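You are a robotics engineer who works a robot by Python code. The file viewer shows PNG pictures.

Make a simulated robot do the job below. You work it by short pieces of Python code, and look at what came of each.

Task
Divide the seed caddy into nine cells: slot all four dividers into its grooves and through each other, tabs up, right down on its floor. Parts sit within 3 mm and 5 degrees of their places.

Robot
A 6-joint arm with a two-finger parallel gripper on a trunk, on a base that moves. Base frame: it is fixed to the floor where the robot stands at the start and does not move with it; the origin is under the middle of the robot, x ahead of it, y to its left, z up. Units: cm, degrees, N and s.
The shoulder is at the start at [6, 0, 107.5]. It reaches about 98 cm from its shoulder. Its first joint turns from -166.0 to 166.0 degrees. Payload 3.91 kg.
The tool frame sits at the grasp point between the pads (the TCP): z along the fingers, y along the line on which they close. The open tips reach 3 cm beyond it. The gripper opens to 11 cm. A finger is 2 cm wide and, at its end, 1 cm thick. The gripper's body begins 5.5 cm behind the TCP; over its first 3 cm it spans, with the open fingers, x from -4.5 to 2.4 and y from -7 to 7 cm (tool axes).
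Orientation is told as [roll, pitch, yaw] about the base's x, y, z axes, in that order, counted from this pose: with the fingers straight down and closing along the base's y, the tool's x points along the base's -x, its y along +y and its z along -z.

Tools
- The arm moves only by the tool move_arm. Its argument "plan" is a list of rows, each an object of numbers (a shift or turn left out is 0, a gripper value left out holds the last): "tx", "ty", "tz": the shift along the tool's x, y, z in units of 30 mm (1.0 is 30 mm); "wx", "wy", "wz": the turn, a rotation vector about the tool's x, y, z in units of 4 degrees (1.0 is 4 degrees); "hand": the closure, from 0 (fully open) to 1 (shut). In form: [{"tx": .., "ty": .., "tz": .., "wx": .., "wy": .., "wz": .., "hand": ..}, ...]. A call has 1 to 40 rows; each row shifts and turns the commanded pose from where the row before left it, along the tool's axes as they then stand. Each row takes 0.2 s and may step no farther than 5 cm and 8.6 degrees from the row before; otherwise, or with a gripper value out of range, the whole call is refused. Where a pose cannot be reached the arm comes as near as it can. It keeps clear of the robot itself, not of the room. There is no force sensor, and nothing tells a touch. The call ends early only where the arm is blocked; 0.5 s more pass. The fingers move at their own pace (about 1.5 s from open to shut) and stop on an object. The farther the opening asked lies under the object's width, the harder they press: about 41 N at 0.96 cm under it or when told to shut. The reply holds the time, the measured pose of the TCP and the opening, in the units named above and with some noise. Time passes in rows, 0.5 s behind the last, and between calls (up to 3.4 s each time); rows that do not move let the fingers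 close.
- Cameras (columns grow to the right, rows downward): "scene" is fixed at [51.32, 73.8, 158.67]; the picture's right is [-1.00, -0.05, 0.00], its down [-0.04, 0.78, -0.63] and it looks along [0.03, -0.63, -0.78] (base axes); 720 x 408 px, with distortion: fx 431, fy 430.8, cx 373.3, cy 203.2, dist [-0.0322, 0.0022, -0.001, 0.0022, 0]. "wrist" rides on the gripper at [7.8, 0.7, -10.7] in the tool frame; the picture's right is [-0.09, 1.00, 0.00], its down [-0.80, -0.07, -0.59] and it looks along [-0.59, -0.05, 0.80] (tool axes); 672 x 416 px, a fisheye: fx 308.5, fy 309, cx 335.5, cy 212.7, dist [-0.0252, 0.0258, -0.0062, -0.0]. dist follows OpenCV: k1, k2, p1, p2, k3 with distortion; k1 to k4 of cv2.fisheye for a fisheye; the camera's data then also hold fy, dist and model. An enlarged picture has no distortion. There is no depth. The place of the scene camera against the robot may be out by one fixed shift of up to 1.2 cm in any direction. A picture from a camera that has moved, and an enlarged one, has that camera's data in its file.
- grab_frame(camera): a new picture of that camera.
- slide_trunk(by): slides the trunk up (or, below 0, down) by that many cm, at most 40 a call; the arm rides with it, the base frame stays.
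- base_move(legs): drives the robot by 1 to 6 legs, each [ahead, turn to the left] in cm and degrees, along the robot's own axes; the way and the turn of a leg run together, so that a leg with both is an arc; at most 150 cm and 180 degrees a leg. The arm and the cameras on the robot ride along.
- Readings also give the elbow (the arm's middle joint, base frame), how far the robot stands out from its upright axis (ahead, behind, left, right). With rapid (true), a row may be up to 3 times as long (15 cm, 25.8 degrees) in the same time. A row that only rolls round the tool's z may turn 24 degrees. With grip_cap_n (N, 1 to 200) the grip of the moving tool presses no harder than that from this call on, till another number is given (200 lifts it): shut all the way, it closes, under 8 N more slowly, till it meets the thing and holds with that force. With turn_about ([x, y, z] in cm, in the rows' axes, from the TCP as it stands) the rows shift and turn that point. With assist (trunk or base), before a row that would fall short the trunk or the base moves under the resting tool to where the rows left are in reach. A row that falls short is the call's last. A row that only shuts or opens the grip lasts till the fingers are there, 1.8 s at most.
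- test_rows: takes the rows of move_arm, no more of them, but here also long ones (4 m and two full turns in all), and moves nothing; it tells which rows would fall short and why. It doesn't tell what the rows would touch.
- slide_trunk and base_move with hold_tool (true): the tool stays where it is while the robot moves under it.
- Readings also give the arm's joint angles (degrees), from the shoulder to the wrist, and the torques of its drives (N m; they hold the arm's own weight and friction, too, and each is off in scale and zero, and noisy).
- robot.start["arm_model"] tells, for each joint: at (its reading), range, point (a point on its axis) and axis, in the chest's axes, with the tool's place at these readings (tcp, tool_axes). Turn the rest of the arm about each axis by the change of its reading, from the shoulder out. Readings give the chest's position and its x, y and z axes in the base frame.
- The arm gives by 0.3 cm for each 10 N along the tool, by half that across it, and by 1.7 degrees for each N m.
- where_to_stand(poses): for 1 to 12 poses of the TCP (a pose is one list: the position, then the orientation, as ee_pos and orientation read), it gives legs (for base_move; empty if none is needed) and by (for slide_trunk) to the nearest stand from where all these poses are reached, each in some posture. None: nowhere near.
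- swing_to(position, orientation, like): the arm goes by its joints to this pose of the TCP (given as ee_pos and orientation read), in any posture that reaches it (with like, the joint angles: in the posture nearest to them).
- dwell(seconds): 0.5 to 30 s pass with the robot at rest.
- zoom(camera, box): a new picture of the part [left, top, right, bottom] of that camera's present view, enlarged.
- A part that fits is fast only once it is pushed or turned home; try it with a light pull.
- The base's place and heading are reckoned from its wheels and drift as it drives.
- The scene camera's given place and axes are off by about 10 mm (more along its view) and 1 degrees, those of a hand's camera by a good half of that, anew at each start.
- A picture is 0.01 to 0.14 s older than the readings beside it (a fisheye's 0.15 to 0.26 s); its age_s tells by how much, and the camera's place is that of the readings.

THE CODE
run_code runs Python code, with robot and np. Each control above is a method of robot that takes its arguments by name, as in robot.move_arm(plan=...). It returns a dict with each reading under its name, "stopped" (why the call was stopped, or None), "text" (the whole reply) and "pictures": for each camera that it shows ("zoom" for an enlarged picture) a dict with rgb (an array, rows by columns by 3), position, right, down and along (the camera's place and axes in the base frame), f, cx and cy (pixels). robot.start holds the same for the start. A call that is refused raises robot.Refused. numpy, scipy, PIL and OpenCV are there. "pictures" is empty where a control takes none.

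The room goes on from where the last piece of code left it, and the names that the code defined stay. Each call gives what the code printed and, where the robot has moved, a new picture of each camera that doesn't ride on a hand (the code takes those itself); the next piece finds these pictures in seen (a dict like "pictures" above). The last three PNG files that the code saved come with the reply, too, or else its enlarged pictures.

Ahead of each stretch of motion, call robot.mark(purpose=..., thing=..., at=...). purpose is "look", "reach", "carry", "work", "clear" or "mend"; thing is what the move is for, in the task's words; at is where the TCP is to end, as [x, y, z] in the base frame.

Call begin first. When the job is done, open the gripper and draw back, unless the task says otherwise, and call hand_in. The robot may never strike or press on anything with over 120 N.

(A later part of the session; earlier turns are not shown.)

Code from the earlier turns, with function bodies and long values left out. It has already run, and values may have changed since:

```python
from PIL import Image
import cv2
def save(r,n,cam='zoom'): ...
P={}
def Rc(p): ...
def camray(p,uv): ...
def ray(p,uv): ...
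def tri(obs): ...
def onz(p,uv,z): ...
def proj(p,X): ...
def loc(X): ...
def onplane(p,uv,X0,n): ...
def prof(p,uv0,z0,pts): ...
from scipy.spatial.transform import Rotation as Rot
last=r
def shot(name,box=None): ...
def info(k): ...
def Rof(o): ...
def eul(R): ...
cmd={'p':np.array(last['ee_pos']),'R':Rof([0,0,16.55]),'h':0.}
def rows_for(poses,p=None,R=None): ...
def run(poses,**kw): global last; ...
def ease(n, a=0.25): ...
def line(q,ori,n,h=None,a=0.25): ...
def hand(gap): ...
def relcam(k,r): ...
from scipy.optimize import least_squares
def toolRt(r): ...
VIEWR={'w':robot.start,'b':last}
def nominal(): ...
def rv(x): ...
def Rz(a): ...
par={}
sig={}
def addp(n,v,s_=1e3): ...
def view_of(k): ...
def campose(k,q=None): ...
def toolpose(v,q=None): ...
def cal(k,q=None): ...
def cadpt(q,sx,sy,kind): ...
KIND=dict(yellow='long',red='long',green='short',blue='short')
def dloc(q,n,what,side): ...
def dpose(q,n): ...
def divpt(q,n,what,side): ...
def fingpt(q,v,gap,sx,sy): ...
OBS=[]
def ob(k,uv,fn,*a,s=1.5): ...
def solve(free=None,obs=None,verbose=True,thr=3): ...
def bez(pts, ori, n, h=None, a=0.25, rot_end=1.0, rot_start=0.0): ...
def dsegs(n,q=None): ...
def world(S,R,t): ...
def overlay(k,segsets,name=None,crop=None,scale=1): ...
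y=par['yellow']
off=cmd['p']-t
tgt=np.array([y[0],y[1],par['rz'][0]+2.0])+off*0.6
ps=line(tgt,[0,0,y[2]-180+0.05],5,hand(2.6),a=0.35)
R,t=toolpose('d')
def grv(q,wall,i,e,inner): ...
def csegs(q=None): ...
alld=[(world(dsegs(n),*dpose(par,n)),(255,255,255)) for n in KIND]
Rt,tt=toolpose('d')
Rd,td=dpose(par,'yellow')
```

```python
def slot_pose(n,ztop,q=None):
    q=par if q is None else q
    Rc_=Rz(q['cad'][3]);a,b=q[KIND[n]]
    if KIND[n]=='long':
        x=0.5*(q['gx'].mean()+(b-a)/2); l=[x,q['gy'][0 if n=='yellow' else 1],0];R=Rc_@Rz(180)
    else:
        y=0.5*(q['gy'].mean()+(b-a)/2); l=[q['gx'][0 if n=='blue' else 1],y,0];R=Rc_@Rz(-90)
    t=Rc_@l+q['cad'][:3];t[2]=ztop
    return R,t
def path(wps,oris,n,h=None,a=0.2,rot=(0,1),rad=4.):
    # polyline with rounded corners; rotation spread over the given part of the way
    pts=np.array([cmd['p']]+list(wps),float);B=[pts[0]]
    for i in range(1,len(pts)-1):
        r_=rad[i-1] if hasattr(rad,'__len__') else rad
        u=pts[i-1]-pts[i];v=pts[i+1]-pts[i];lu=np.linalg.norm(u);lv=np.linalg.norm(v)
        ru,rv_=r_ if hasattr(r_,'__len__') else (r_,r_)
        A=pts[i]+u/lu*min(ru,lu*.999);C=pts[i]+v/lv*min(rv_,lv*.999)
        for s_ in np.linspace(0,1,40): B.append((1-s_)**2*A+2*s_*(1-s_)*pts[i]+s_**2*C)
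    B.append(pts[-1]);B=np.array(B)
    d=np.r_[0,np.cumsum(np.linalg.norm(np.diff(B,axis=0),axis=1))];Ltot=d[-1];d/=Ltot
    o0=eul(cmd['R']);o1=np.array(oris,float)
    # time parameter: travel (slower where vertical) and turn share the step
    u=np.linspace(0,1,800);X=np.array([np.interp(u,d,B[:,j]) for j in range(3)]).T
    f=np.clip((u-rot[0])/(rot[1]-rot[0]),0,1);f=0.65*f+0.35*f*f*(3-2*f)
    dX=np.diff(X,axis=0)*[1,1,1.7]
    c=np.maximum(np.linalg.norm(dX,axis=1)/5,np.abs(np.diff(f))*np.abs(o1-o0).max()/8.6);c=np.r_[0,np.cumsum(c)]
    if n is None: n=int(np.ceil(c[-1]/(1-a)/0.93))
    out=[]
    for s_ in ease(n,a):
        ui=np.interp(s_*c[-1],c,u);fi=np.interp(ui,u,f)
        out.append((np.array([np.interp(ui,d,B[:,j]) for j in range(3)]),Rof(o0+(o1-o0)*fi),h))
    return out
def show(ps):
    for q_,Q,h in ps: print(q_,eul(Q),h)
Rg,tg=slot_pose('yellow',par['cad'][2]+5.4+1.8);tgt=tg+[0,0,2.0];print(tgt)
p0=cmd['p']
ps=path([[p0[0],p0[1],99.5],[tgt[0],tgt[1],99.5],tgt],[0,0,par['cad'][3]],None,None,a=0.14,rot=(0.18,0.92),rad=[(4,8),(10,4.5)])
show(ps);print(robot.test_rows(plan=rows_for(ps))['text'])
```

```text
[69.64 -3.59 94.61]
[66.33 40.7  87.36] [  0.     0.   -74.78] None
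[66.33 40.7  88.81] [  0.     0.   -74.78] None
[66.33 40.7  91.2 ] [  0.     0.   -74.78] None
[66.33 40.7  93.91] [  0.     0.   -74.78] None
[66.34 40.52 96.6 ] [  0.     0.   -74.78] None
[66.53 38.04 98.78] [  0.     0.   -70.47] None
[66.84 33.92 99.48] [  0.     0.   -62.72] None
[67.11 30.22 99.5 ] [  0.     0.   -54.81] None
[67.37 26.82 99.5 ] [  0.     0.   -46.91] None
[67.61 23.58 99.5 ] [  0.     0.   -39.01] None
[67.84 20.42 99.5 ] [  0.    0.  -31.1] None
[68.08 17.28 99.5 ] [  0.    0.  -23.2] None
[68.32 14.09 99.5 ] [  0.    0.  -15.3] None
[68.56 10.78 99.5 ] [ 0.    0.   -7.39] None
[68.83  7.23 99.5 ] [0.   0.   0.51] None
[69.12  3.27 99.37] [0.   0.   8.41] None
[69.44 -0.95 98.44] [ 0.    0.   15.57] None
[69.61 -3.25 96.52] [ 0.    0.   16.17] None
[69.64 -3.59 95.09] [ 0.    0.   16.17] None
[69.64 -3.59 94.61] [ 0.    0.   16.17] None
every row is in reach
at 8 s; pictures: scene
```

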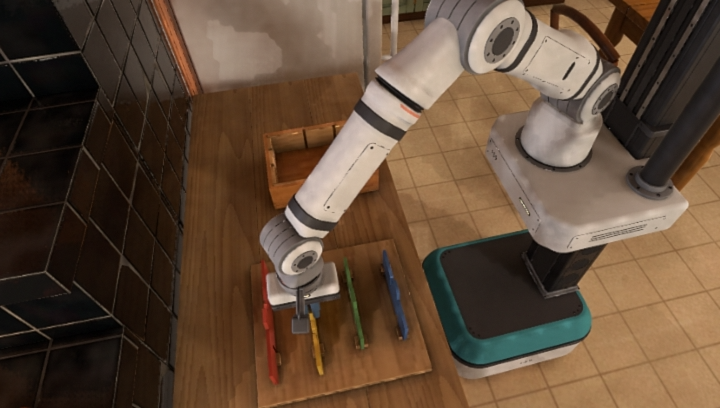

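```python
robot.mark(purpose='carry',thing='yellow divider',at=[float(tgt[0]),float(tgt[1]),86.8])
r=run(ps)
```

```text
t 12.7 stopped None ee [69.41, -3.4, 94.64] [-0.2, 0.3, 16.3] gap 0.55 | cmd [69.64 -3.59 94.61] [ 0.    0.   16.17]
 joints [22.7, 32.2, 0.0, 104.3, -0.4, 43.7, -22.2] tq [-0.03, -19.95, -0.79, -7.86, -0.03, -0.09, -0.02] chest [11.36, 0.56, 107.41]
at 13 s; pictures: scene
```

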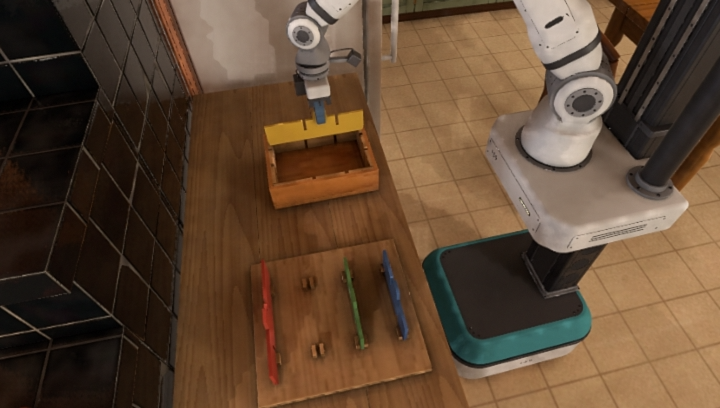

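```python
shot('e0');VIEWR['e']=last;relcam('e0',last);addp('v_e',[0]*6,[.05]*6);R,t=toolpose('e');print(t,eul(R))
shot('e1',[275,0,395,120]);shot('e2',[265,130,405,270]);shot('e3',[200,40,310,150]);shot('e4',[190,160,300,270]);shot('e5',[440,30,560,150]);shot('e6',[420,150,540,270]);shot('e7',[380,0,490,110])
P['ze']=save(robot.zoom(camera='scene',box=[255,105,395,185]),'ze')
for n in('e0','e1','ze'): Image.fromarray(P[n]['rgb']).save(n+'.png')
```

```text
e0 cam in tool [  7.78   0.52 -10.76] [[-0.087, 0.9962, -0.0006], [-0.801, -0.0703, -0.5945], [-0.5923, -0.0512, 0.8041]]
[69.43 -3.38 94.64] [-0.14  0.27 16.39]
at 13 s; pictures: e0.png, e1.png, ze.png
```

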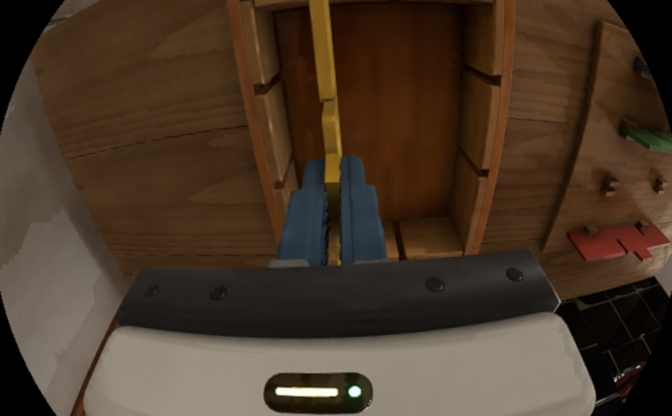

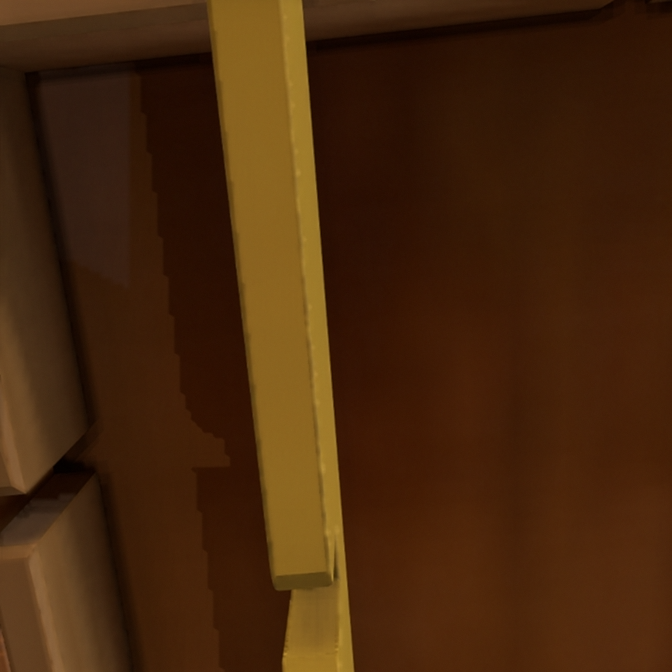

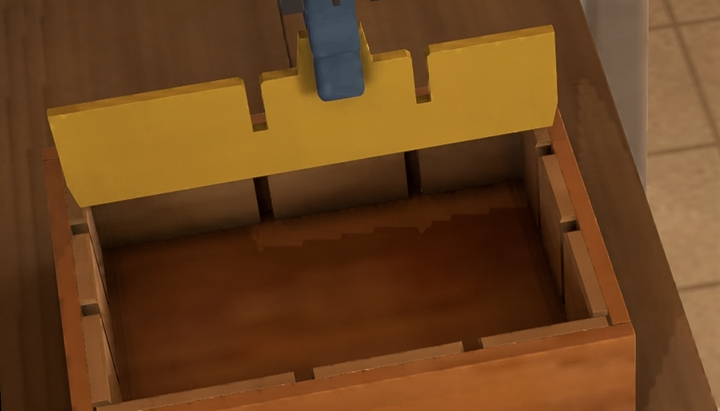

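```python
def mosaic(names,out,segsets=None):
    ims=[]
    for k in names:
        if segsets is not None: overlay(k,segsets,name='tmp_'); ims.append(np.array(Image.open('tmp_.png')))
        else: ims.append(P[k]['rgb'])
    Image.fromarray(np.concatenate(ims,1)).save(out+'.png')
import os
for n in('e3','e5','e6'): Image.fromarray(P[n]['rgb']).save(n+'.png')
for k in ('e3','e4','e5','e6'):
    print(k,[(a,np.round(proj(cal(k),grv(par,*a))[0]).tolist()) for a in [(w_,i,e,1) for w_ in('-y','+y','+x') for i in(0,1) for e in(-1,1)] if (np.abs(proj(cal(k),grv(par,*a))[0]-336)<336).all()])
```

```text
e3 [(('-y', 0, -1, 1), [420.0, 312.0]), (('-y', 0, 1, 1), [432.0, 369.0])]
e4 [(('-y', 1, -1, 1), [572.0, 140.0]), (('-y', 1, 1, 1), [582.0, 185.0])]
e5 [(('+y', 0, -1, 1), [237.0, 339.0]), (('+y', 0, 1, 1), [227.0, 381.0])]
e6 [(('+y', 1, -1, 1), [304.0, 148.0]), (('+y', 1, 1, 1), [295.0, 185.0])]
at 13 s; pictures: e3.png, e5.png, e6.png
```

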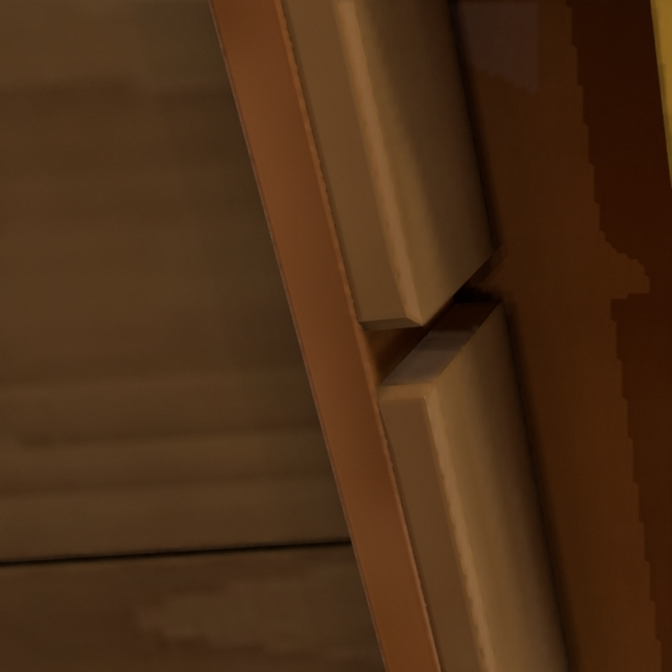

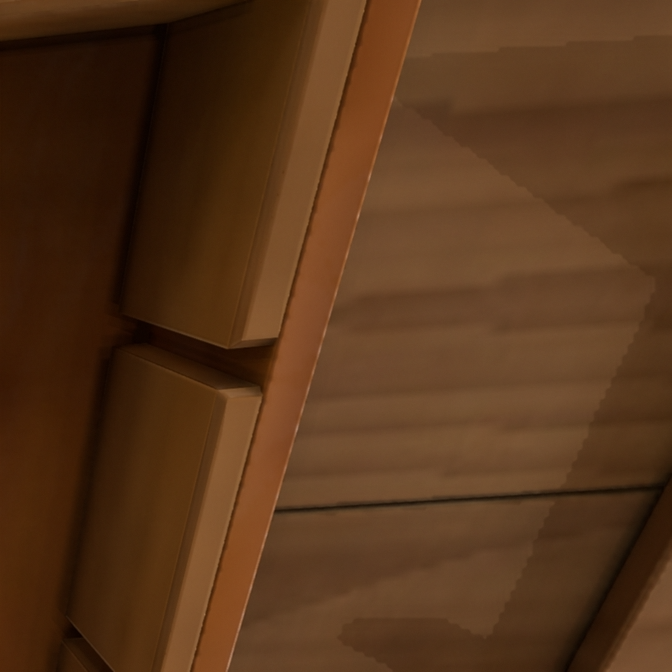

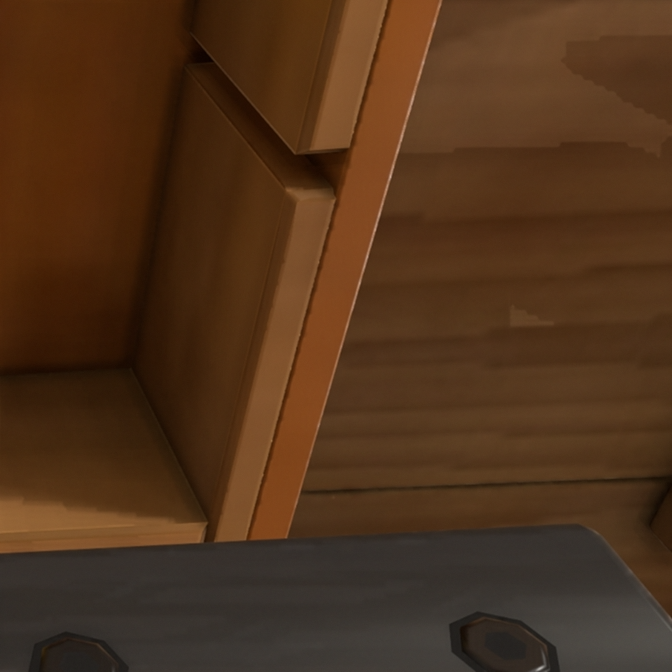

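View /workdir/runs/start0/e4.png

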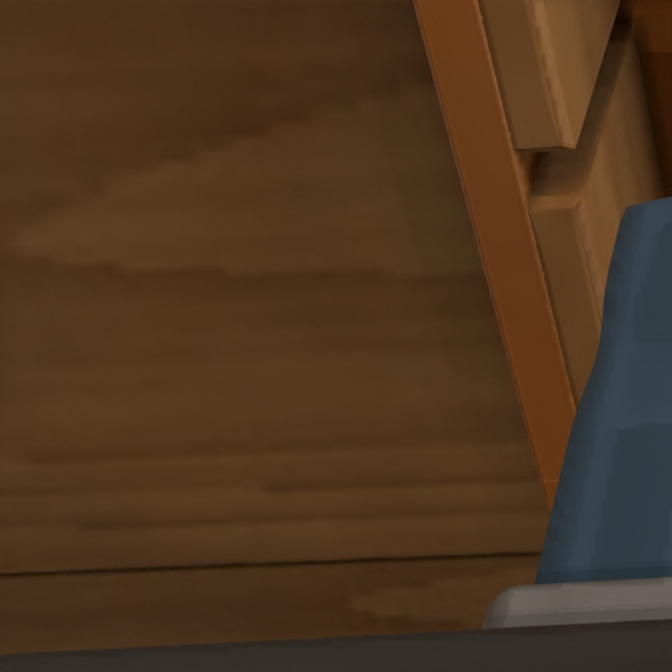

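View /workdir/runs/start0/e2.png

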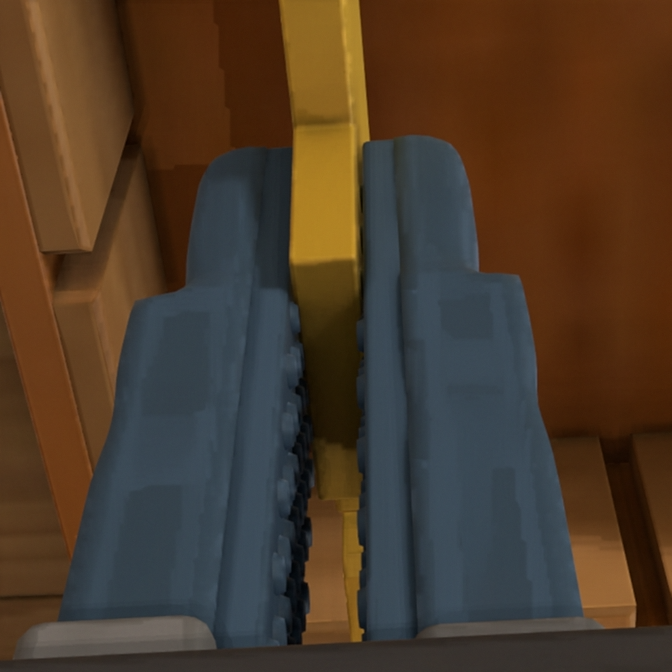

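```python
from scipy.ndimage import map_coordinates, gaussian_filter, gaussian_filter1d
NRM={}
def solve(free=None,obs=None,verbose=True,thr=4):
    obs=OBS if obs is None else obs
    names=list(par) if free is None else free
    def unpack(x):
        q=dict(par);i=0
        for n in names: q[n]=x[i:i+len(par[n])];i+=len(par[n])
        return q
    cr=[camray(P[o[0]],o[1])[:2] for o in obs]
    def res(x,raw=False):
        q=unpack(x);cp={};out=[];TP.clear()
        for o,c0 in zip(obs,cr):
            k,uv,fn,a,s_=o[:5]
            if k not in cp: cp[k]=campose(k,q)
            R,t=cp[k];c=R.T@(fn(q,*a)-t);e=(c[:2]/c[2]-c0)*P[k]['f']
            if len(o)>5: e=np.array([e@o[5],0.])
            out.append(e/(1 if raw else s_))
        TP.clear()
        if raw: return np.array(out)
        return np.concatenate(out+[(q[n]-sig[n][0])/sig[n][1] for n in names])
    so=least_squares(res,np.concatenate([par[n] for n in names]),loss='soft_l1',f_scale=1.5,max_nfev=25)
    q=unpack(so.x);rr=res(so.x,True);sd=np.sqrt(np.diag(np.linalg.pinv(so.jac.T@so.jac)));i=0
    for n in names:
        par[n]=q[n].copy()
        if verbose is True or (verbose and n in verbose): print(n,np.round(par[n],3).tolist(),'+-',np.round(sd[i:i+len(par[n])],2).tolist())
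        i+=len(par[n])
    print('rms px',np.sqrt((rr**2).mean()),len(obs))
    for o,e in zip(obs,rr):
        if np.abs(e).max()>thr: print('  ',o[0],o[1],o[3],e)
TP={}
def tp(v,q):
    key=(v,id(q))
    if q is par: return toolpose(v,q)
    if key not in TP: TP[key]=toolpose(v,q)
    return TP[key]
FL=np.diag([1.,-1,-1])
def inhand(q,n):
    h=q['h_'+n];return rv(h[3:])@FL@Rz(HFLIP[n]),h[:3]
HFLIP={'yellow':0}
def heldpose(q,n,v):
    Rt,tt=tp(v,q);R,t=inhand(q,n);return Rt@R,Rt@t+tt
def heldpt(q,n,v,what,side):
    R,t=heldpose(q,n,v);return R@dloc(q,n,what,side)+t
def heldxyz(q,n,v,x,side,zf):
    R,t=heldpose(q,n,v);return R@[x,side*q['dth'][0]/2,-zf*q['dth'][1]]+t
def rimpt(q,wall,s_,inner):
    L,W,tw,H=q['cdim'];d=tw*inner;sg=1 if wall[0]=='+' else -1
    l=[sg*(L/2-d),s_,0] if wall[1]=='x' else [s_,sg*(W/2-d),0]
    return Rz(q['cad'][3])@l+q['cad'][:3]
SM={}
def find_edge(k,X,X2,r=6,ming=2.5,half=8):
    p=cal(k)
    if ((X-p['position'])@Rc(p))[2]<1: return None
    a,b=proj(p,np.array([X,X2]));H_,W_=P[k]['rgb'].shape[:2]
    if not(14<a[0]<W_-14 and 14<a[1]<H_-14): return None
    t=(b-a)/np.linalg.norm(b-a);n=np.array([-t[1],t[0]])
    ss=np.arange(-r-3,r+3.01,0.25);tt=np.arange(-half,half+1)
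    G=a+ss[:,None,None]*n+tt[None,:,None]*t
    im=P[k]['rgb'].astype(float)
    pr=np.stack([map_coordinates(im[...,c],[G[...,1],G[...,0]],order=1,mode='nearest').mean(1) for c in range(3)],1)
    g=np.linalg.norm(gaussian_filter1d(pr,5,axis=0,order=1)*4,axis=1);g[np.abs(ss)>r]=0
    i=g.argmax()
    if g[i]<ming or abs(ss[i])>=r-0.3: return None
    return a+ss[i]*n,n
def add_edges(keys,fn,argl,idx,r=6,s=2.0,ok=None,store=None,**kw):
    store=OBS if store is None else store;c=0
    for k in keys:
        for a in argl:
            a2=list(a);a2[idx]+=0.1
            e=find_edge(k,fn(par,*a),fn(par,*a2),r,**kw)
            if e is None or (ok is not None and not ok(k,e[0])): continue
            store.append((k,e[0],fn,tuple(a),s,e[1]));c+=1
    return c
for k,uv,a in [('e3',(423,326),('-y',0,-1,1)),('e3',(437,384),('-y',0,1,1)),('e4',(575,149),('-y',1,-1,1)),('e4',(583,196),('-y',1,1,1)),('e5',(228,348),('+y',0,-1,1)),('e5',(219,389),('+y',0,1,1)),('e6',(296,154),('+y',1,-1,1)),('e6',(286,191),('+y',1,1,1)),('e2',(634,606),('+x',1,-1,1))]: ob(k,uv,grv,*a,s=2)
addp('h_yellow',[-0.03,0,1.99,0,0.28,0],[0.1,0.2,0.1,0.7,0.15,0.7])
for k,uv,a in [('e2',(289,262),('yellow','e','tB',1)),('e2',(355,258),('yellow','e','tB',-1)),('e2',(317,499),('yellow','e','tA',1)),('ze',(47,110),('yellow','e','A',1)),('ze',(48,116),('yellow','e','A',-1)),('ze',(553,25),('yellow','e','B',1)),('ze',(555,31),('yellow','e','B',-1))]: ob(k,uv,heldpt,*a,s=2)
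sig['v_e']=(np.zeros(6),np.array([.07]*3+[.07]*3))
solve(verbose=['he_t','he_r','cad','cdim','v_a','v_e','h_yellow','gx','gy','rib','long','dth'])
```

```text
he_t [-0.137, 0.266, -0.062] +- [0.06, 0.03, 0.1]
he_r [0.496, 0.297, -0.122] +- [0.07, 0.08, 0.12]
cad [70.034, 0.267, 85.399, 16.253] +- [0.07, 0.04, 0.1, 0.12]
cdim [24.856, 18.851, 0.87, 6.881] +- [0.06, 0.05, 0.01, 0.05]
dth [0.572, 5.4, 2.011, 2.756] +- [0.01, 0.01, 0.04, 0.02]
long [12.844, 10.074] +- [0.04, 0.04]
v_a [0.096, 0.009, -0.039, 0.005, 0.009, -0.039] +- [0.07, 0.04, 0.04, 0.05, 0.05, 0.04]
gx [-5.212, 2.374] +- [0.02, 0.02]
gy [-3.605, 1.782] +- [0.02, 0.02]
rib [0.735, 0.758, 0.114] +- [0.02, 0.01, 0.03]
v_e [-0.111, -0.012, 0.073, 0.029, 0.022, -0.036] +- [0.07, 0.05, 0.05, 0.07, 0.07, 0.06]
h_yellow [-0.043, -0.004, 1.988, -0.104, 0.3, 0.22] +- [0.05, 0.03, 0.08, 0.68, 0.14, 0.32]
rms px 1.234181312172127 142
   a6 [ 82. 323.] ('yellow', 'A', 1) [4.1  2.19]
   a6 [391. 341.] ('yellow', 'tA', 1) [ 6.35 -0.01]
   a4 [485. 557.] ('+x', 0, -1, 1) [-4.88  0.15]
at 13 s; pictures: none, as the robot has not moved
```

```python
def notgrip(k,uv):
    # keep points whose surroundings are not finger blue or gripper grey
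    x,y=int(uv[0]),int(uv[1]);pa=P[k]['rgb'][max(y-12,0):y+13,max(x-12,0):x+13].astype(float)
    return ((pa[...,0]-pa[...,2])<10).mean()<0.02
rimargs=[(w_,s_,i) for w_ in('-y','+y') for s_ in np.arange(-11,11.1,1.0) for i in(0,1) if np.abs(s_-par['gx']).min()>0.9]+[(w_,s_,i) for w_ in('-x','+x') for s_ in np.arange(-7,7.1,1.0) for i in(0,1) if np.abs(s_-par['gy']).min()>0.9]
print(add_edges(['a2','a3','a4','a5','b1','b2'],rimpt,rimargs,1,r=5,s=2.5,ok=notgrip))
print(add_edges(['e3','e4','e5','e6'],rimpt,rimargs,1,r=6,s=2.5,ok=notgrip))
print(add_edges(['e1'],heldxyz,[('yellow','e',x,sd,zf) for x in np.arange(4.5,8.6,0.5) for sd,zf in((1,0),(-1,0))]+[('yellow','e',x,-1,1) for x in np.arange(3.5,8.6,0.6)],2,r=7,s=2))
print(add_edges(['ze'],heldxyz,[('yellow','e',x,-1,1) for x in np.arange(-11,9.1,2)],2,r=7,s=2))
solve(verbose=['he_t','he_r','cad','cdim','v_a','v_e','h_yellow','gx','gy','rib','long','dth'])
def misfit(n,v):
    R,t=heldpose(par,n,v);Rg,tg=slot_pose(n,par['cad'][2]);a,b=par[KIND[n]];H=par['dth'][1]
    for nm,l in(('A bottom',[-a,0,-H]),('B bottom',[b,0,-H]),('tab root',[0,0,0])):
        d=Rg.T@(R@l+t-tg);print('  ',nm,'along %.3f across %.3f above rim %.3f'%(d[0]-l[0],d[1],d[2]))
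    print('   rot',np.degrees(Rot.from_matrix(Rg.T@R).as_rotvec()))
misfit('yellow','e')
W_=(255,255,255)
sets=[(csegs(),W_),(world(dsegs('yellow'),*heldpose(par,'yellow','e')),(0,255,255))]
overlay('e1',sets);overlay('ze',sets,scale=2);mosaic(['e3','e5'],'m',sets)
```

```text
181
62
27
11
he_t [-0.149, 0.27, -0.045] +- [0.06, 0.03, 0.1]
he_r [0.509, 0.29, -0.111] +- [0.06, 0.07, 0.12]
cad [70.028, 0.249, 85.441, 16.249] +- [0.07, 0.04, 0.09, 0.12]
cdim [24.843, 18.869, 0.861, 6.885] +- [0.06, 0.05, 0.01, 0.05]
dth [0.574, 5.402, 2.009, 2.754] +- [0.01, 0.01, 0.03, 0.02]
long [12.838, 10.069] +- [0.04, 0.04]
v_a [0.096, 0.017, -0.035, 0.0, 0.02, -0.032] +- [0.06, 0.04, 0.04, 0.04, 0.05, 0.04]
gx [-5.192, 2.383] +- [0.02, 0.02]
gy [-3.581, 1.797] +- [0.02, 0.02]
rib [0.735, 0.787, 0.141] +- [0.02, 0.01, 0.02]
v_e [-0.11, -0.008, 0.052, 0.05, -0.011, -0.084] +- [0.07, 0.05, 0.04, 0.07, 0.06, 0.06]
h_yellow [-0.048, 0.002, 1.993, -0.262, 0.301, 0.061] +- [0.05, 0.02, 0.08, 0.11, 0.13, 0.15]
rms px 0.9439467256576614 423
   a2 [178. 152.] (-1, -1, 'b') [-4.38  0.19]
   a6 [391. 341.] ('yellow', 'tA', 1) [ 6.3  -0.14]
   a4 [485. 557.] ('+x', 0, -1, 1) [-5.02 -0.63]
   e6 [ 72.4  556.52] ('+x', np.float64(5.0), 1) [4.03 0.  ]
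   e6 [166.17 550.22] ('+x', np.float64(7.0), 1) [5.47 0.  ]
   A bottom along 0.313 across -0.300 above rim 1.734
   B bottom along 0.312 across -0.302 above rim 1.953
   tab root along 0.260 across -0.285 above rim 7.259
   rot [-0.17 -0.55 -0.01]
at 13 s; pictures: zeo.png, tmp_.png, m.png
```

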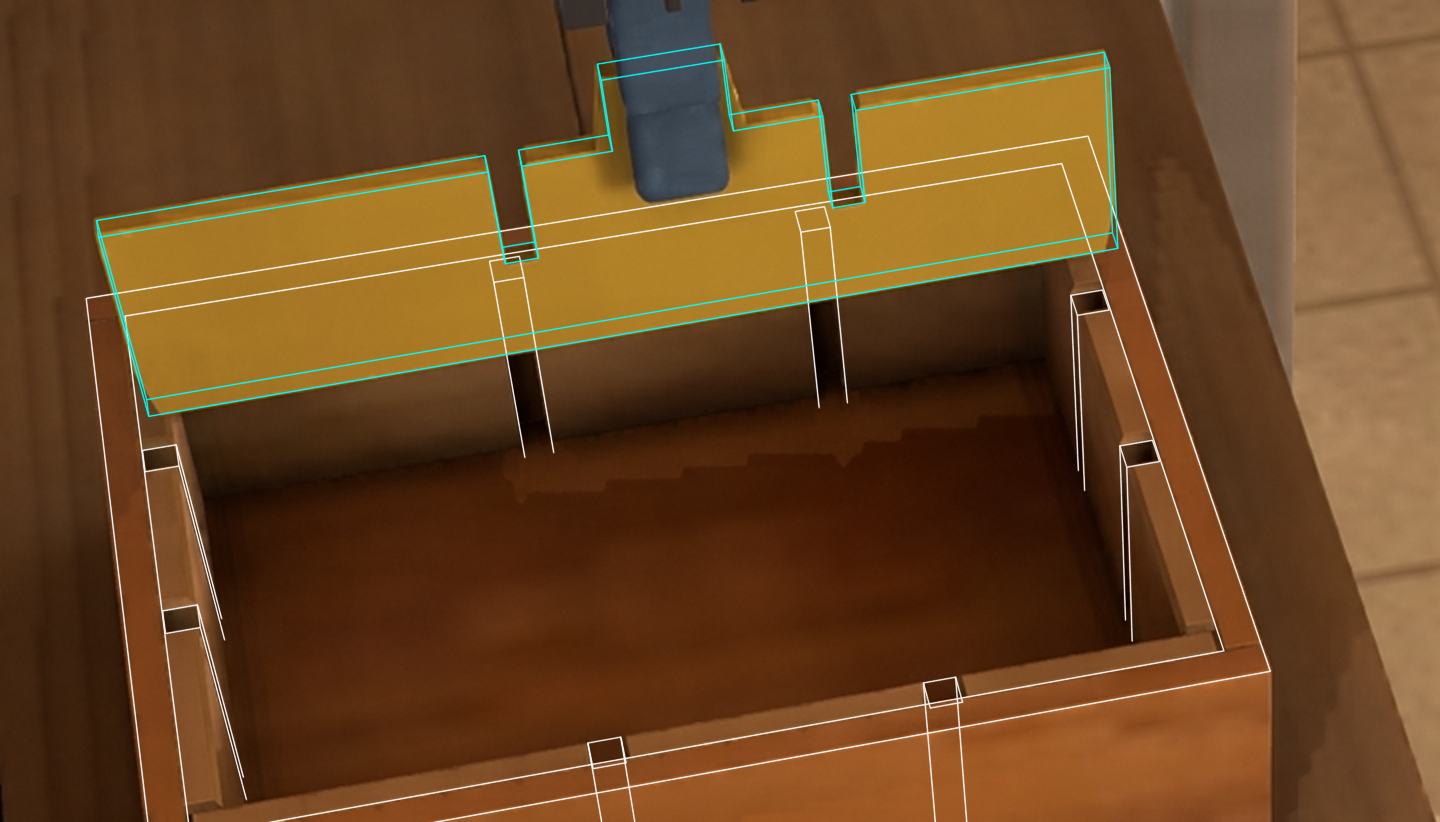

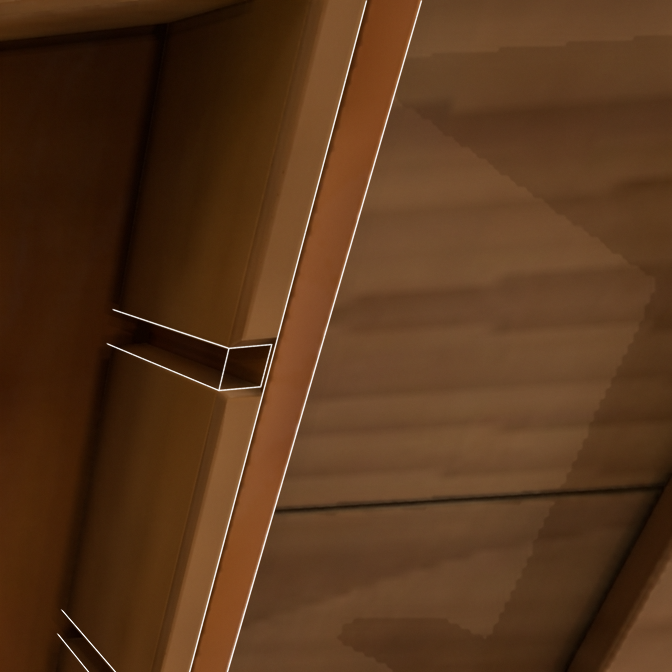

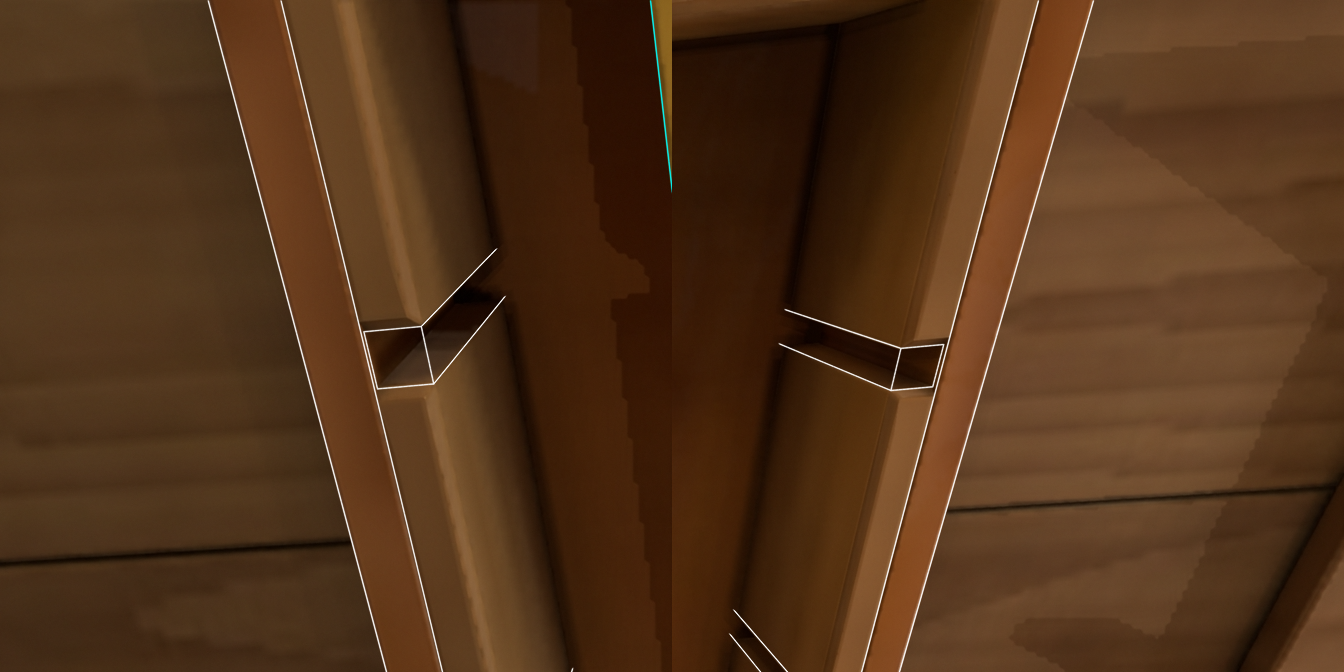

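```python
def corrected(n,v,above):
    # commanded pose that puts the held divider's lower edge 'above' cm over the rim, in line with its grooves
    R,t=heldpose(par,n,v);Rg,tg=slot_pose(n,par['cad'][2]+par['dth'][1]+above)
    dR=Rg@R.T;Rt,tt=toolpose(v);tn=dR@(tt-t)+tg
    return cmd['p']+(tn-tt),dR@cmd['R']
def to(q,Q,n,h=None,lead=1.0,a=0.35):
    p0=cmd['p'];w_=Rot.from_matrix(Q@cmd['R'].T).as_rotvec();out=[]
    for s_ in ease(n,a):
        f=min(1,s_/lead);out.append((p0+(q-p0)*[f,f,s_],Rot.from_rotvec(w_*f).as_matrix()@cmd['R'],h))
    return out
q_,Q=corrected('yellow','e',0.3);print(q_,eul(Q))
robot.mark(purpose='carry',thing='yellow divider',at=[float(q_[0]),float(q_[1]),86.7])
r=run(to(q_,Q,3,lead=0.7))
```

```text
[69.95 -3.79 93.05] [-0.17 -0.55 16.18]
t 13.7 stopped None ee [69.77, -3.74, 92.95] [-0.4, -0.3, 16.4] gap 0.55 | cmd [69.95 -3.79 93.05] [-0.17 -0.55 16.18]
 joints [22.9, 33.9, 0.0, 104.4, -0.2, 41.2, -22.6] tq [-0.53, -20.13, -0.77, -7.19, -0.08, -0.11, 0.04] chest [11.28, 0.52, 107.48]
at 14 s; pictures: scene
```

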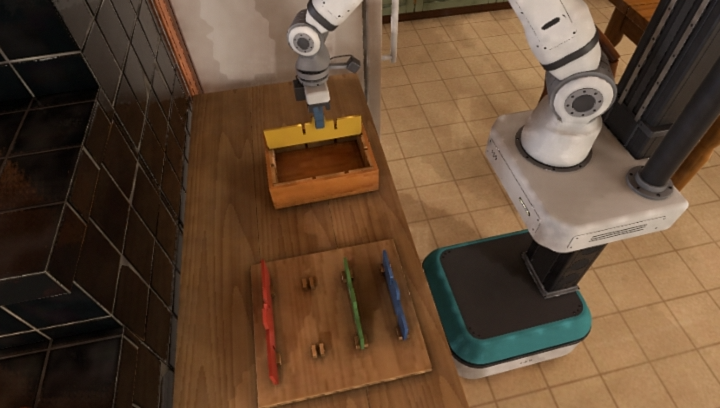

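```python
def grvline(q,wall,i,e,u):
    return grv(q,wall,i,e,0)*(1-u)+grv(q,wall,i,e,1)*u
def newview(v,sg=0.09):
    shot(v+'_0');VIEWR[v]=last;addp('v_'+v,[0]*6,[sg]*3+[0.08]*3);R,t=toolpose(v);print('tool',t,eul(R),'cmd',cmd['p'],eul(cmd['R']))
def autozoom(v,pts,size=112):
    keys=[];p=cal(v+'_0');cs=[]
    for X in pts:
        u,w_=proj(p,X)[0]
        if not(20<u<652 and 3<w_<262): continue
        if any(abs(u-a)<size*.38 and abs(w_-b)<size*.38 for a,b in cs): continue
        w_=min(max(w_,size/2),275-size/2);u=min(max(u,size/2),672-size/2);cs.append((u,w_))
        k='%s_z%d'%(v,len(keys));shot(k,[u-size/2,w_-size/2,u+size/2,w_+size/2]);keys.append(k)
    return keys
def notdiv(k,uv):
    x,y=int(uv[0]),int(uv[1]);pa=P[k]['rgb'][max(y-13,0):y+14,max(x-13,0):x+14].astype(float)
    r_,g_,b_=pa[...,0]+1,pa[...,1],pa[...,2]
    bad=((r_-b_)<8)&(r_>30)|((g_/r_>0.72)&(r_>40))|((g_/r_<0.33)&(r_>75)&(b_/r_>0.15))
    return bad.mean()<0.02
def locate(v,keys,free=None,passes=(14,5)):
    camt=campose(v+'_0')[1];cl=Rz(par['cad'][3]).T@(camt-par['cad'][:3]);ga=[]
    for w_ in('-y','+y','-x','+x'):
        for i in(0,1):
            g,c=(par['gx'][i],cl[0]) if w_[1]=='y' else (par['gy'][i],cl[1])
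            es=(-1,1) if abs(g-c)<0.3 else ((-1,) if c<g else (1,))
            ga+=[(w_,i,e,u) for e in es for u in(0.3,0.5,0.7)]
    for r_ in passes:
        ob_=[]
        n1=add_edges(keys,rimpt,rimargs,1,r=r_,s=2.0,ok=notdiv,store=ob_)
        n2=add_edges(keys,grvline,ga,3,r=r_,s=1.5,ok=notdiv,store=ob_,half=5)
        print('edges',n1,n2);solve(free=free or ['v_'+v],obs=ob_,thr=99 if r_>6 else 3.5,verbose=r_<=6)
    return ob_
gpts=lambda:[grvline(par,w_,i,0,0.5) for w_ in('-y','+y','-x','+x') for i in(0,1)]
def grid(keys,out,sets,cols=3,sz=448):
    ims=[]
    for k in keys:
        if sets is None: im=P[k]['rgb']
        else: overlay(k,sets,name='tmp_');im=np.array(Image.open('tmp_.png'));os.remove('tmp_.png')
        ims.append(cv2.resize(im,(sz,sz),interpolation=cv2.INTER_AREA))
    while len(ims)%cols: ims.append(np.zeros((sz,sz,3),np.uint8))
    Image.fromarray(np.concatenate([np.concatenate(ims[i:i+cols],1) for i in range(0,len(ims),cols)],0)).save(out+'.png')
newview('f');keys=autozoom('f',gpts());shot('f_d',[275,0,395,120]);print(keys)
obf=locate('f',keys);misfit('yellow','f')
sets=[(csegs(),W_),(world(dsegs('yellow'),*heldpose(par,'yellow','f')),(0,255,255))]
P['zf']=save(robot.zoom(camera='scene',box=[255,105,395,185]),'zf')
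grid(keys+['f_d'],'m',sets)
```

```text
tool [69.91 -3.6  93.02] [-0.34 -0.48 16.29] cmd [69.95 -3.79 93.05] [-0.17 -0.55 16.18]
['f_z0', 'f_z1', 'f_z2', 'f_z3']
edges 59 12
rms px 0.9710196524485621 71
edges 56 11
v_f [-0.099, 0.038, 0.067, -0.006, 0.087, 0.055] +- [0.01, 0.01, 0.01, 0.07, 0.07, 0.04]
rms px 0.8162279707679524 67
   f_z3 [273.39 351.2 ] ('+y', 1, -1, 0.7) [3.86 0.  ]
   A bottom along -0.193 across 0.028 above rim 0.268
   B bottom along -0.193 across 0.040 above rim 0.230
   tab root along -0.184 across 0.029 above rim 5.650
   rot [0.06 0.1  0.03]
at 14 s; pictures: f_d.png, zf.png, m.png
```

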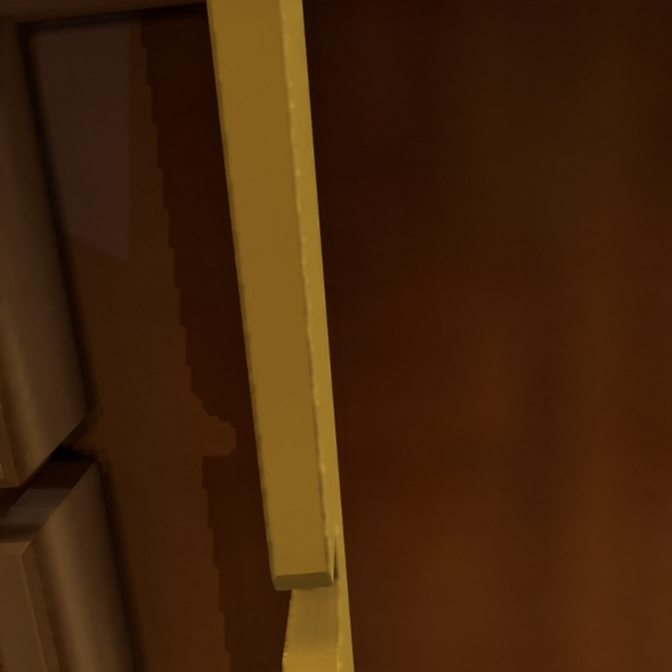

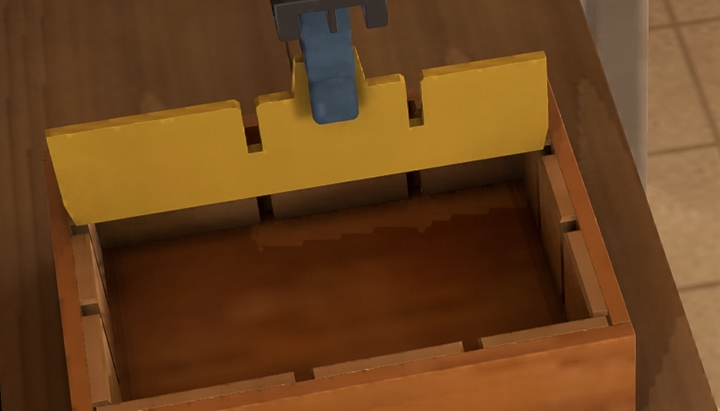

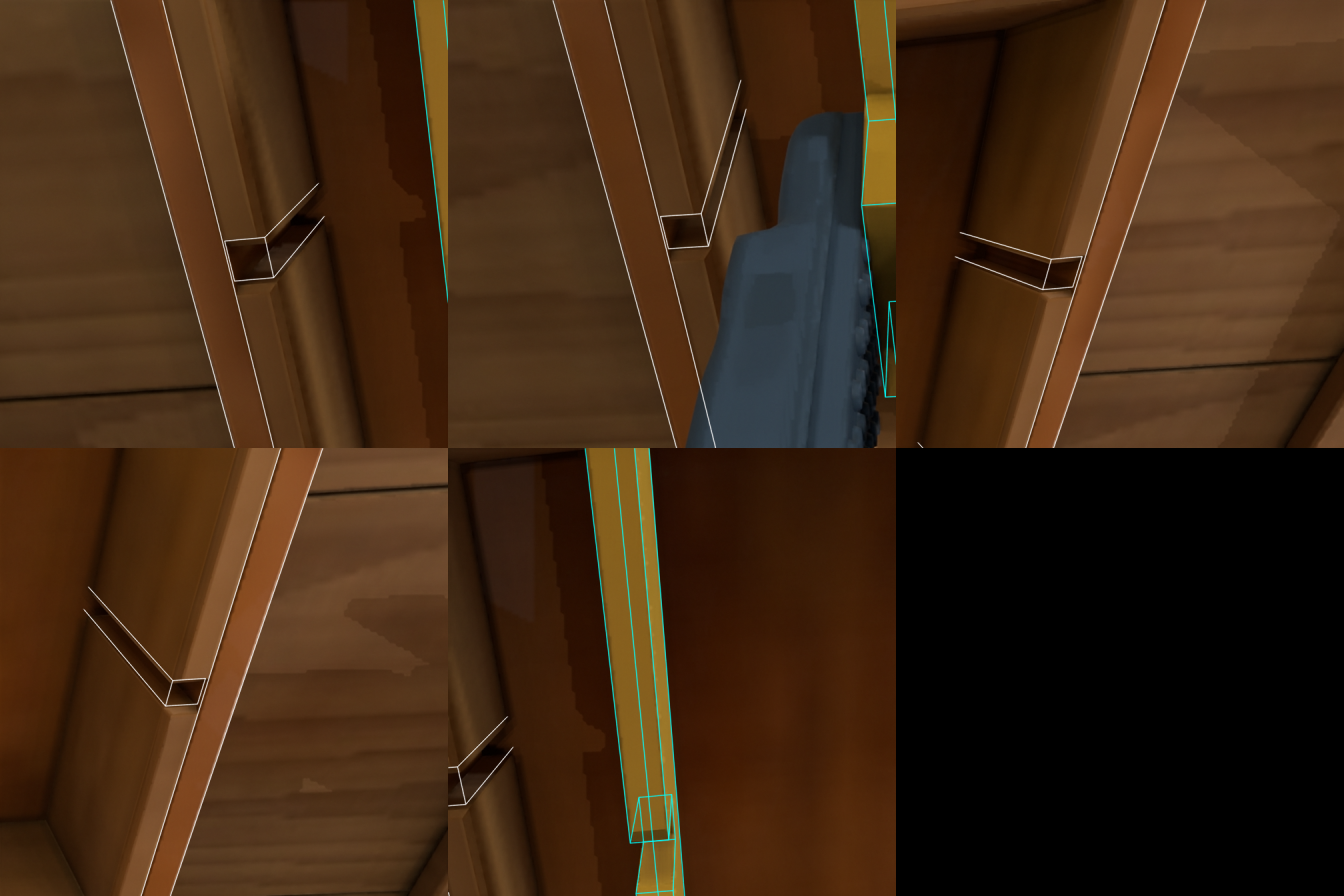

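```python
q_,Q=corrected('yellow','f',-1.5);q_[:2]=cmd['p'][:2]+0.8*(q_[:2]-cmd['p'][:2]);print(q_,eul(Q))
robot.mark(purpose='work',thing='yellow divider',at=[float(q_[0]),float(q_[1]),86.7])
r=run(to(q_,cmd['R'],4,lead=0.25))
```

```text
[69.8  -3.81 91.3 ] [-0.11 -0.45 16.15]
t 14.8 stopped None ee [69.83, -3.4, 91.26] [-0.4, -0.3, 16.4] gap 0.55 | cmd [69.8  -3.81 91.3 ] [-0.17 -0.55 16.18]
 joints [22.8, 35.4, 0.0, 105.0, -0.2, 39.1, -22.4] tq [-0.37, -20.71, -0.8, -7.43, -0.13, -0.03, 0.03] chest [11.28, 0.52, 107.48]
at 15 s; pictures: scene
```

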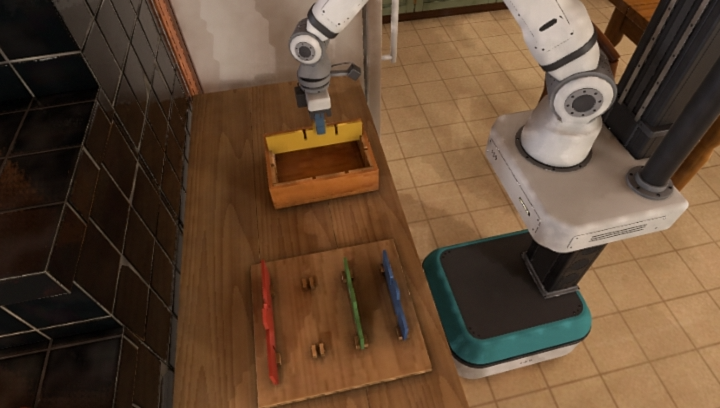

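```python
def scene_check(name,held=None,box=[255,110,395,190]):
    P[name]=robot.zoom(camera='scene',box=box)['pictures']['zoom']
    im=P[name]['rgb'];Image.fromarray(cv2.resize(im,None,fx=2,fy=2,interpolation=cv2.INTER_CUBIC)).save(name+'.png')
newview('g');keys=autozoom('g',gpts());shot('g_d',[275,0,395,120])
obf=locate('g',keys);misfit('yellow','g')
sets=[(csegs(),W_),(world(dsegs('yellow'),*heldpose(par,'yellow','g')),(0,255,255))]
Image.fromarray(P['g_0']['rgb']).save('g_0.png');scene_check('zg');grid(keys+['g_d'],'m',sets)
```

```text
tool [69.76 -3.61 91.36] [-0.31 -0.46 16.26] cmd [69.8  -3.81 91.3 ] [-0.17 -0.55 16.18]
edges 44 12
rms px 1.1526486020971871 56
edges 50 12
v_g [-0.139, 0.078, 0.136, 0.012, -0.04, 0.011] +- [0.01, 0.01, 0.01, 0.07, 0.06, 0.04]
rms px 1.1343070075206791 62
   g_z1 [332.22 624.61] ('-y', np.float64(7.0), 0) [3.54 0.  ]
   g_z2 [261.38 378.9 ] ('+y', 0, -1, 0.3) [-5.74  0.  ]
   A bottom along -0.028 across -0.043 above rim -1.293
   B bottom along -0.028 across -0.059 above rim -1.372
   tab root along -0.009 across -0.056 above rim 4.065
   rot [ 0.05  0.2  -0.04]
at 15 s; pictures: g_0.png, zg.png, m.png
```

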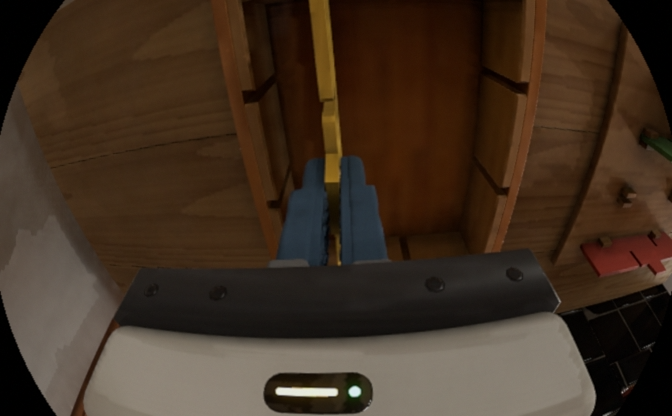

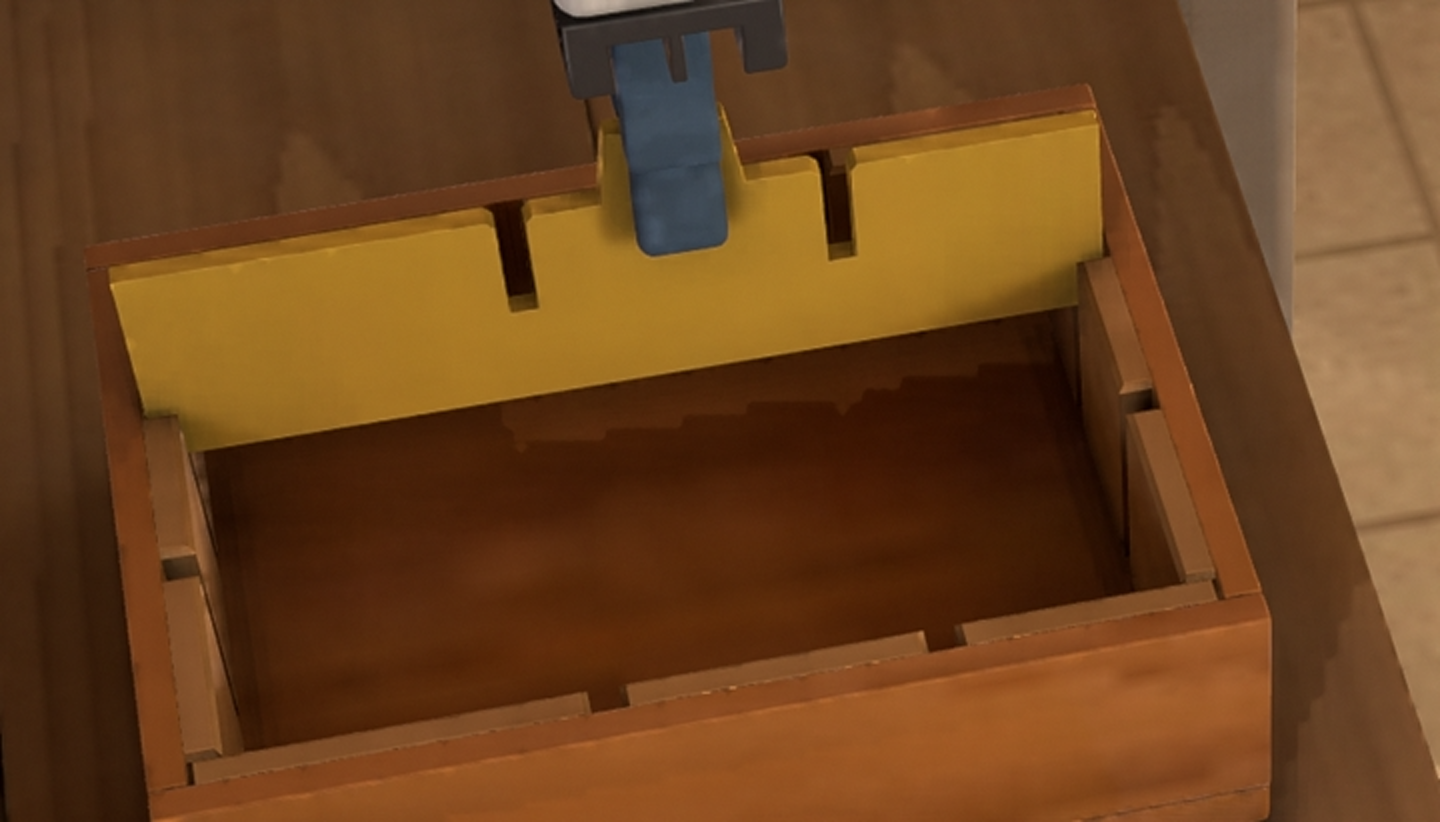

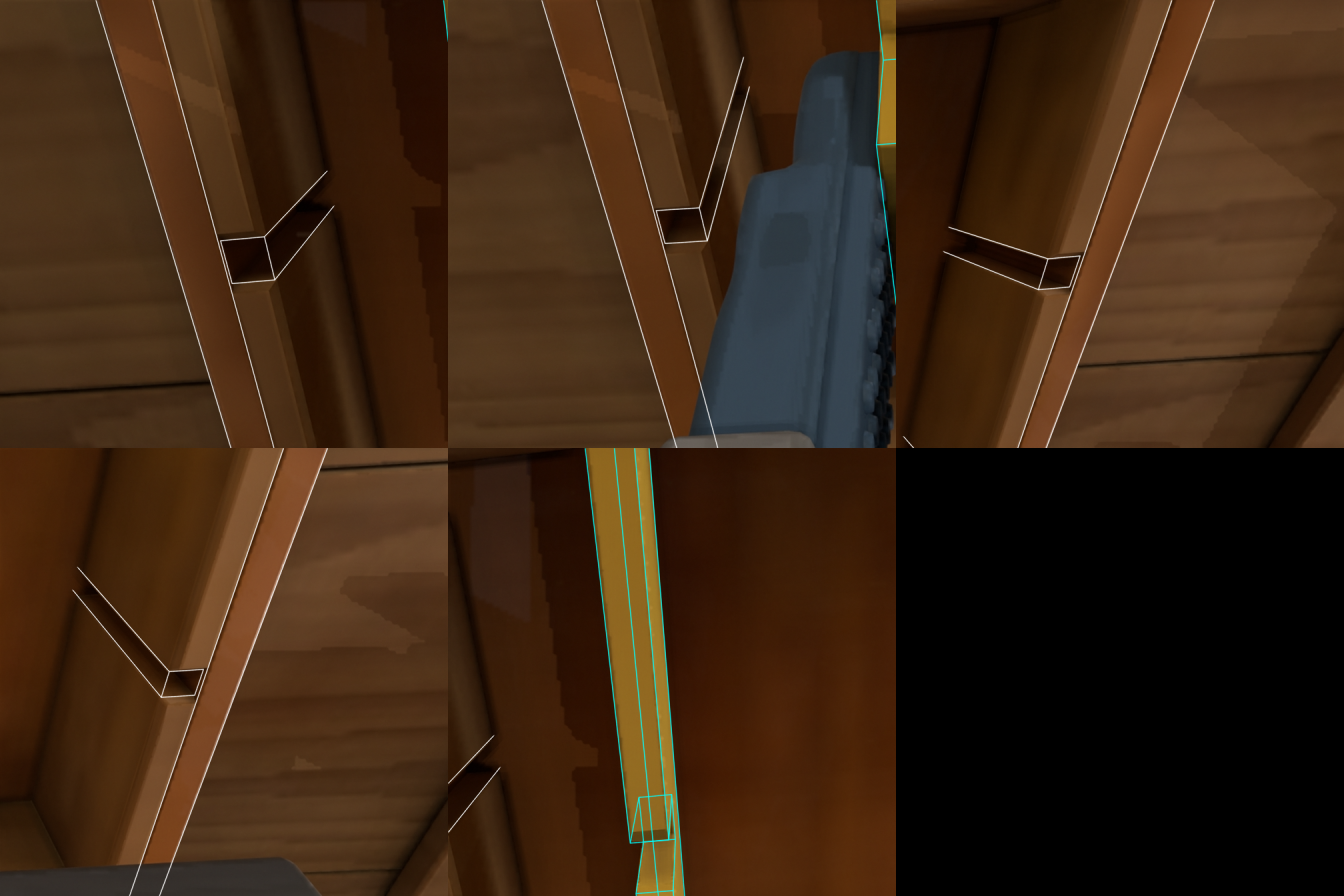

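```python
def depth_at(k,uv,X):
    zs=np.linspace(-8,0,801);U=proj(cal(k),X+np.c_[0*zs,0*zs,zs]);e=np.linalg.norm(U-uv,axis=1);return round(X[2]+zs[e.argmin()]-par['cad'][2],2),round(e.min(),1)
print('seam',depth_at('b2',(548,375),cadpt(par,1,1,'o')),depth_at('b1',(252,108),cadpt(par,-1,1,'o')),depth_at('z6',(75,337),cadpt(par,1,1,'o')),depth_at('z6',(698,221),cadpt(par,-1,1,'o')))
print('rib foot',depth_at('a4',(497,413),grv(par,'+x',0,-1,1)),depth_at('a5',(192,400),grv(par,'+x',1,-1,1)),depth_at('a5',(222,398),grv(par,'+x',1,1,1)),depth_at('z5',(286,200),grv(par,'-y',1,1,1)))
R,t=heldpose(par,'yellow','g');print('yellow top',t, 'rack bottom',par['rz']-5.4,'table',par['cad'][2]-par['cdim'][3])
```

```text
seam (np.float64(-5.71), np.float64(0.7)) (np.float64(-5.78), np.float64(2.8)) (np.float64(-5.74), np.float64(0.4)) (np.float64(-5.74), np.float64(0.2))
rib foot (np.float64(-5.55), np.float64(0.4)) (np.float64(-5.59), np.float64(0.9)) (np.float64(-5.6), np.float64(2.0)) (np.float64(-5.55), np.float64(0.2))
yellow top [69.68 -3.52 89.51] rack bottom [79.48] table 78.55527800784117
at 15 s; pictures: none, as the robot has not moved
```

```python
q_=cmd['p']+[0.01,-0.03,-4.4-0.2]
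robot.mark(purpose='work',thing='yellow divider',at=q_.tolist())
r=run(to(q_,cmd['R'],7))
```

```text
t 16.3 stopped None ee [69.73, -3.56, 87.24] [-0.4, -0.3, 16.5] gap 0.55 | cmd [69.81 -3.84 86.7 ] [-0.17 -0.55 16.18]
 joints [22.9, 39.9, 0.0, 105.1, -0.2, 34.6, -22.5] tq [-0.17, -15.37, -0.82, -4.96, 0.05, -1.01, -0.03] chest [11.21, 0.54, 107.46]
at 16 s; pictures: scene
```

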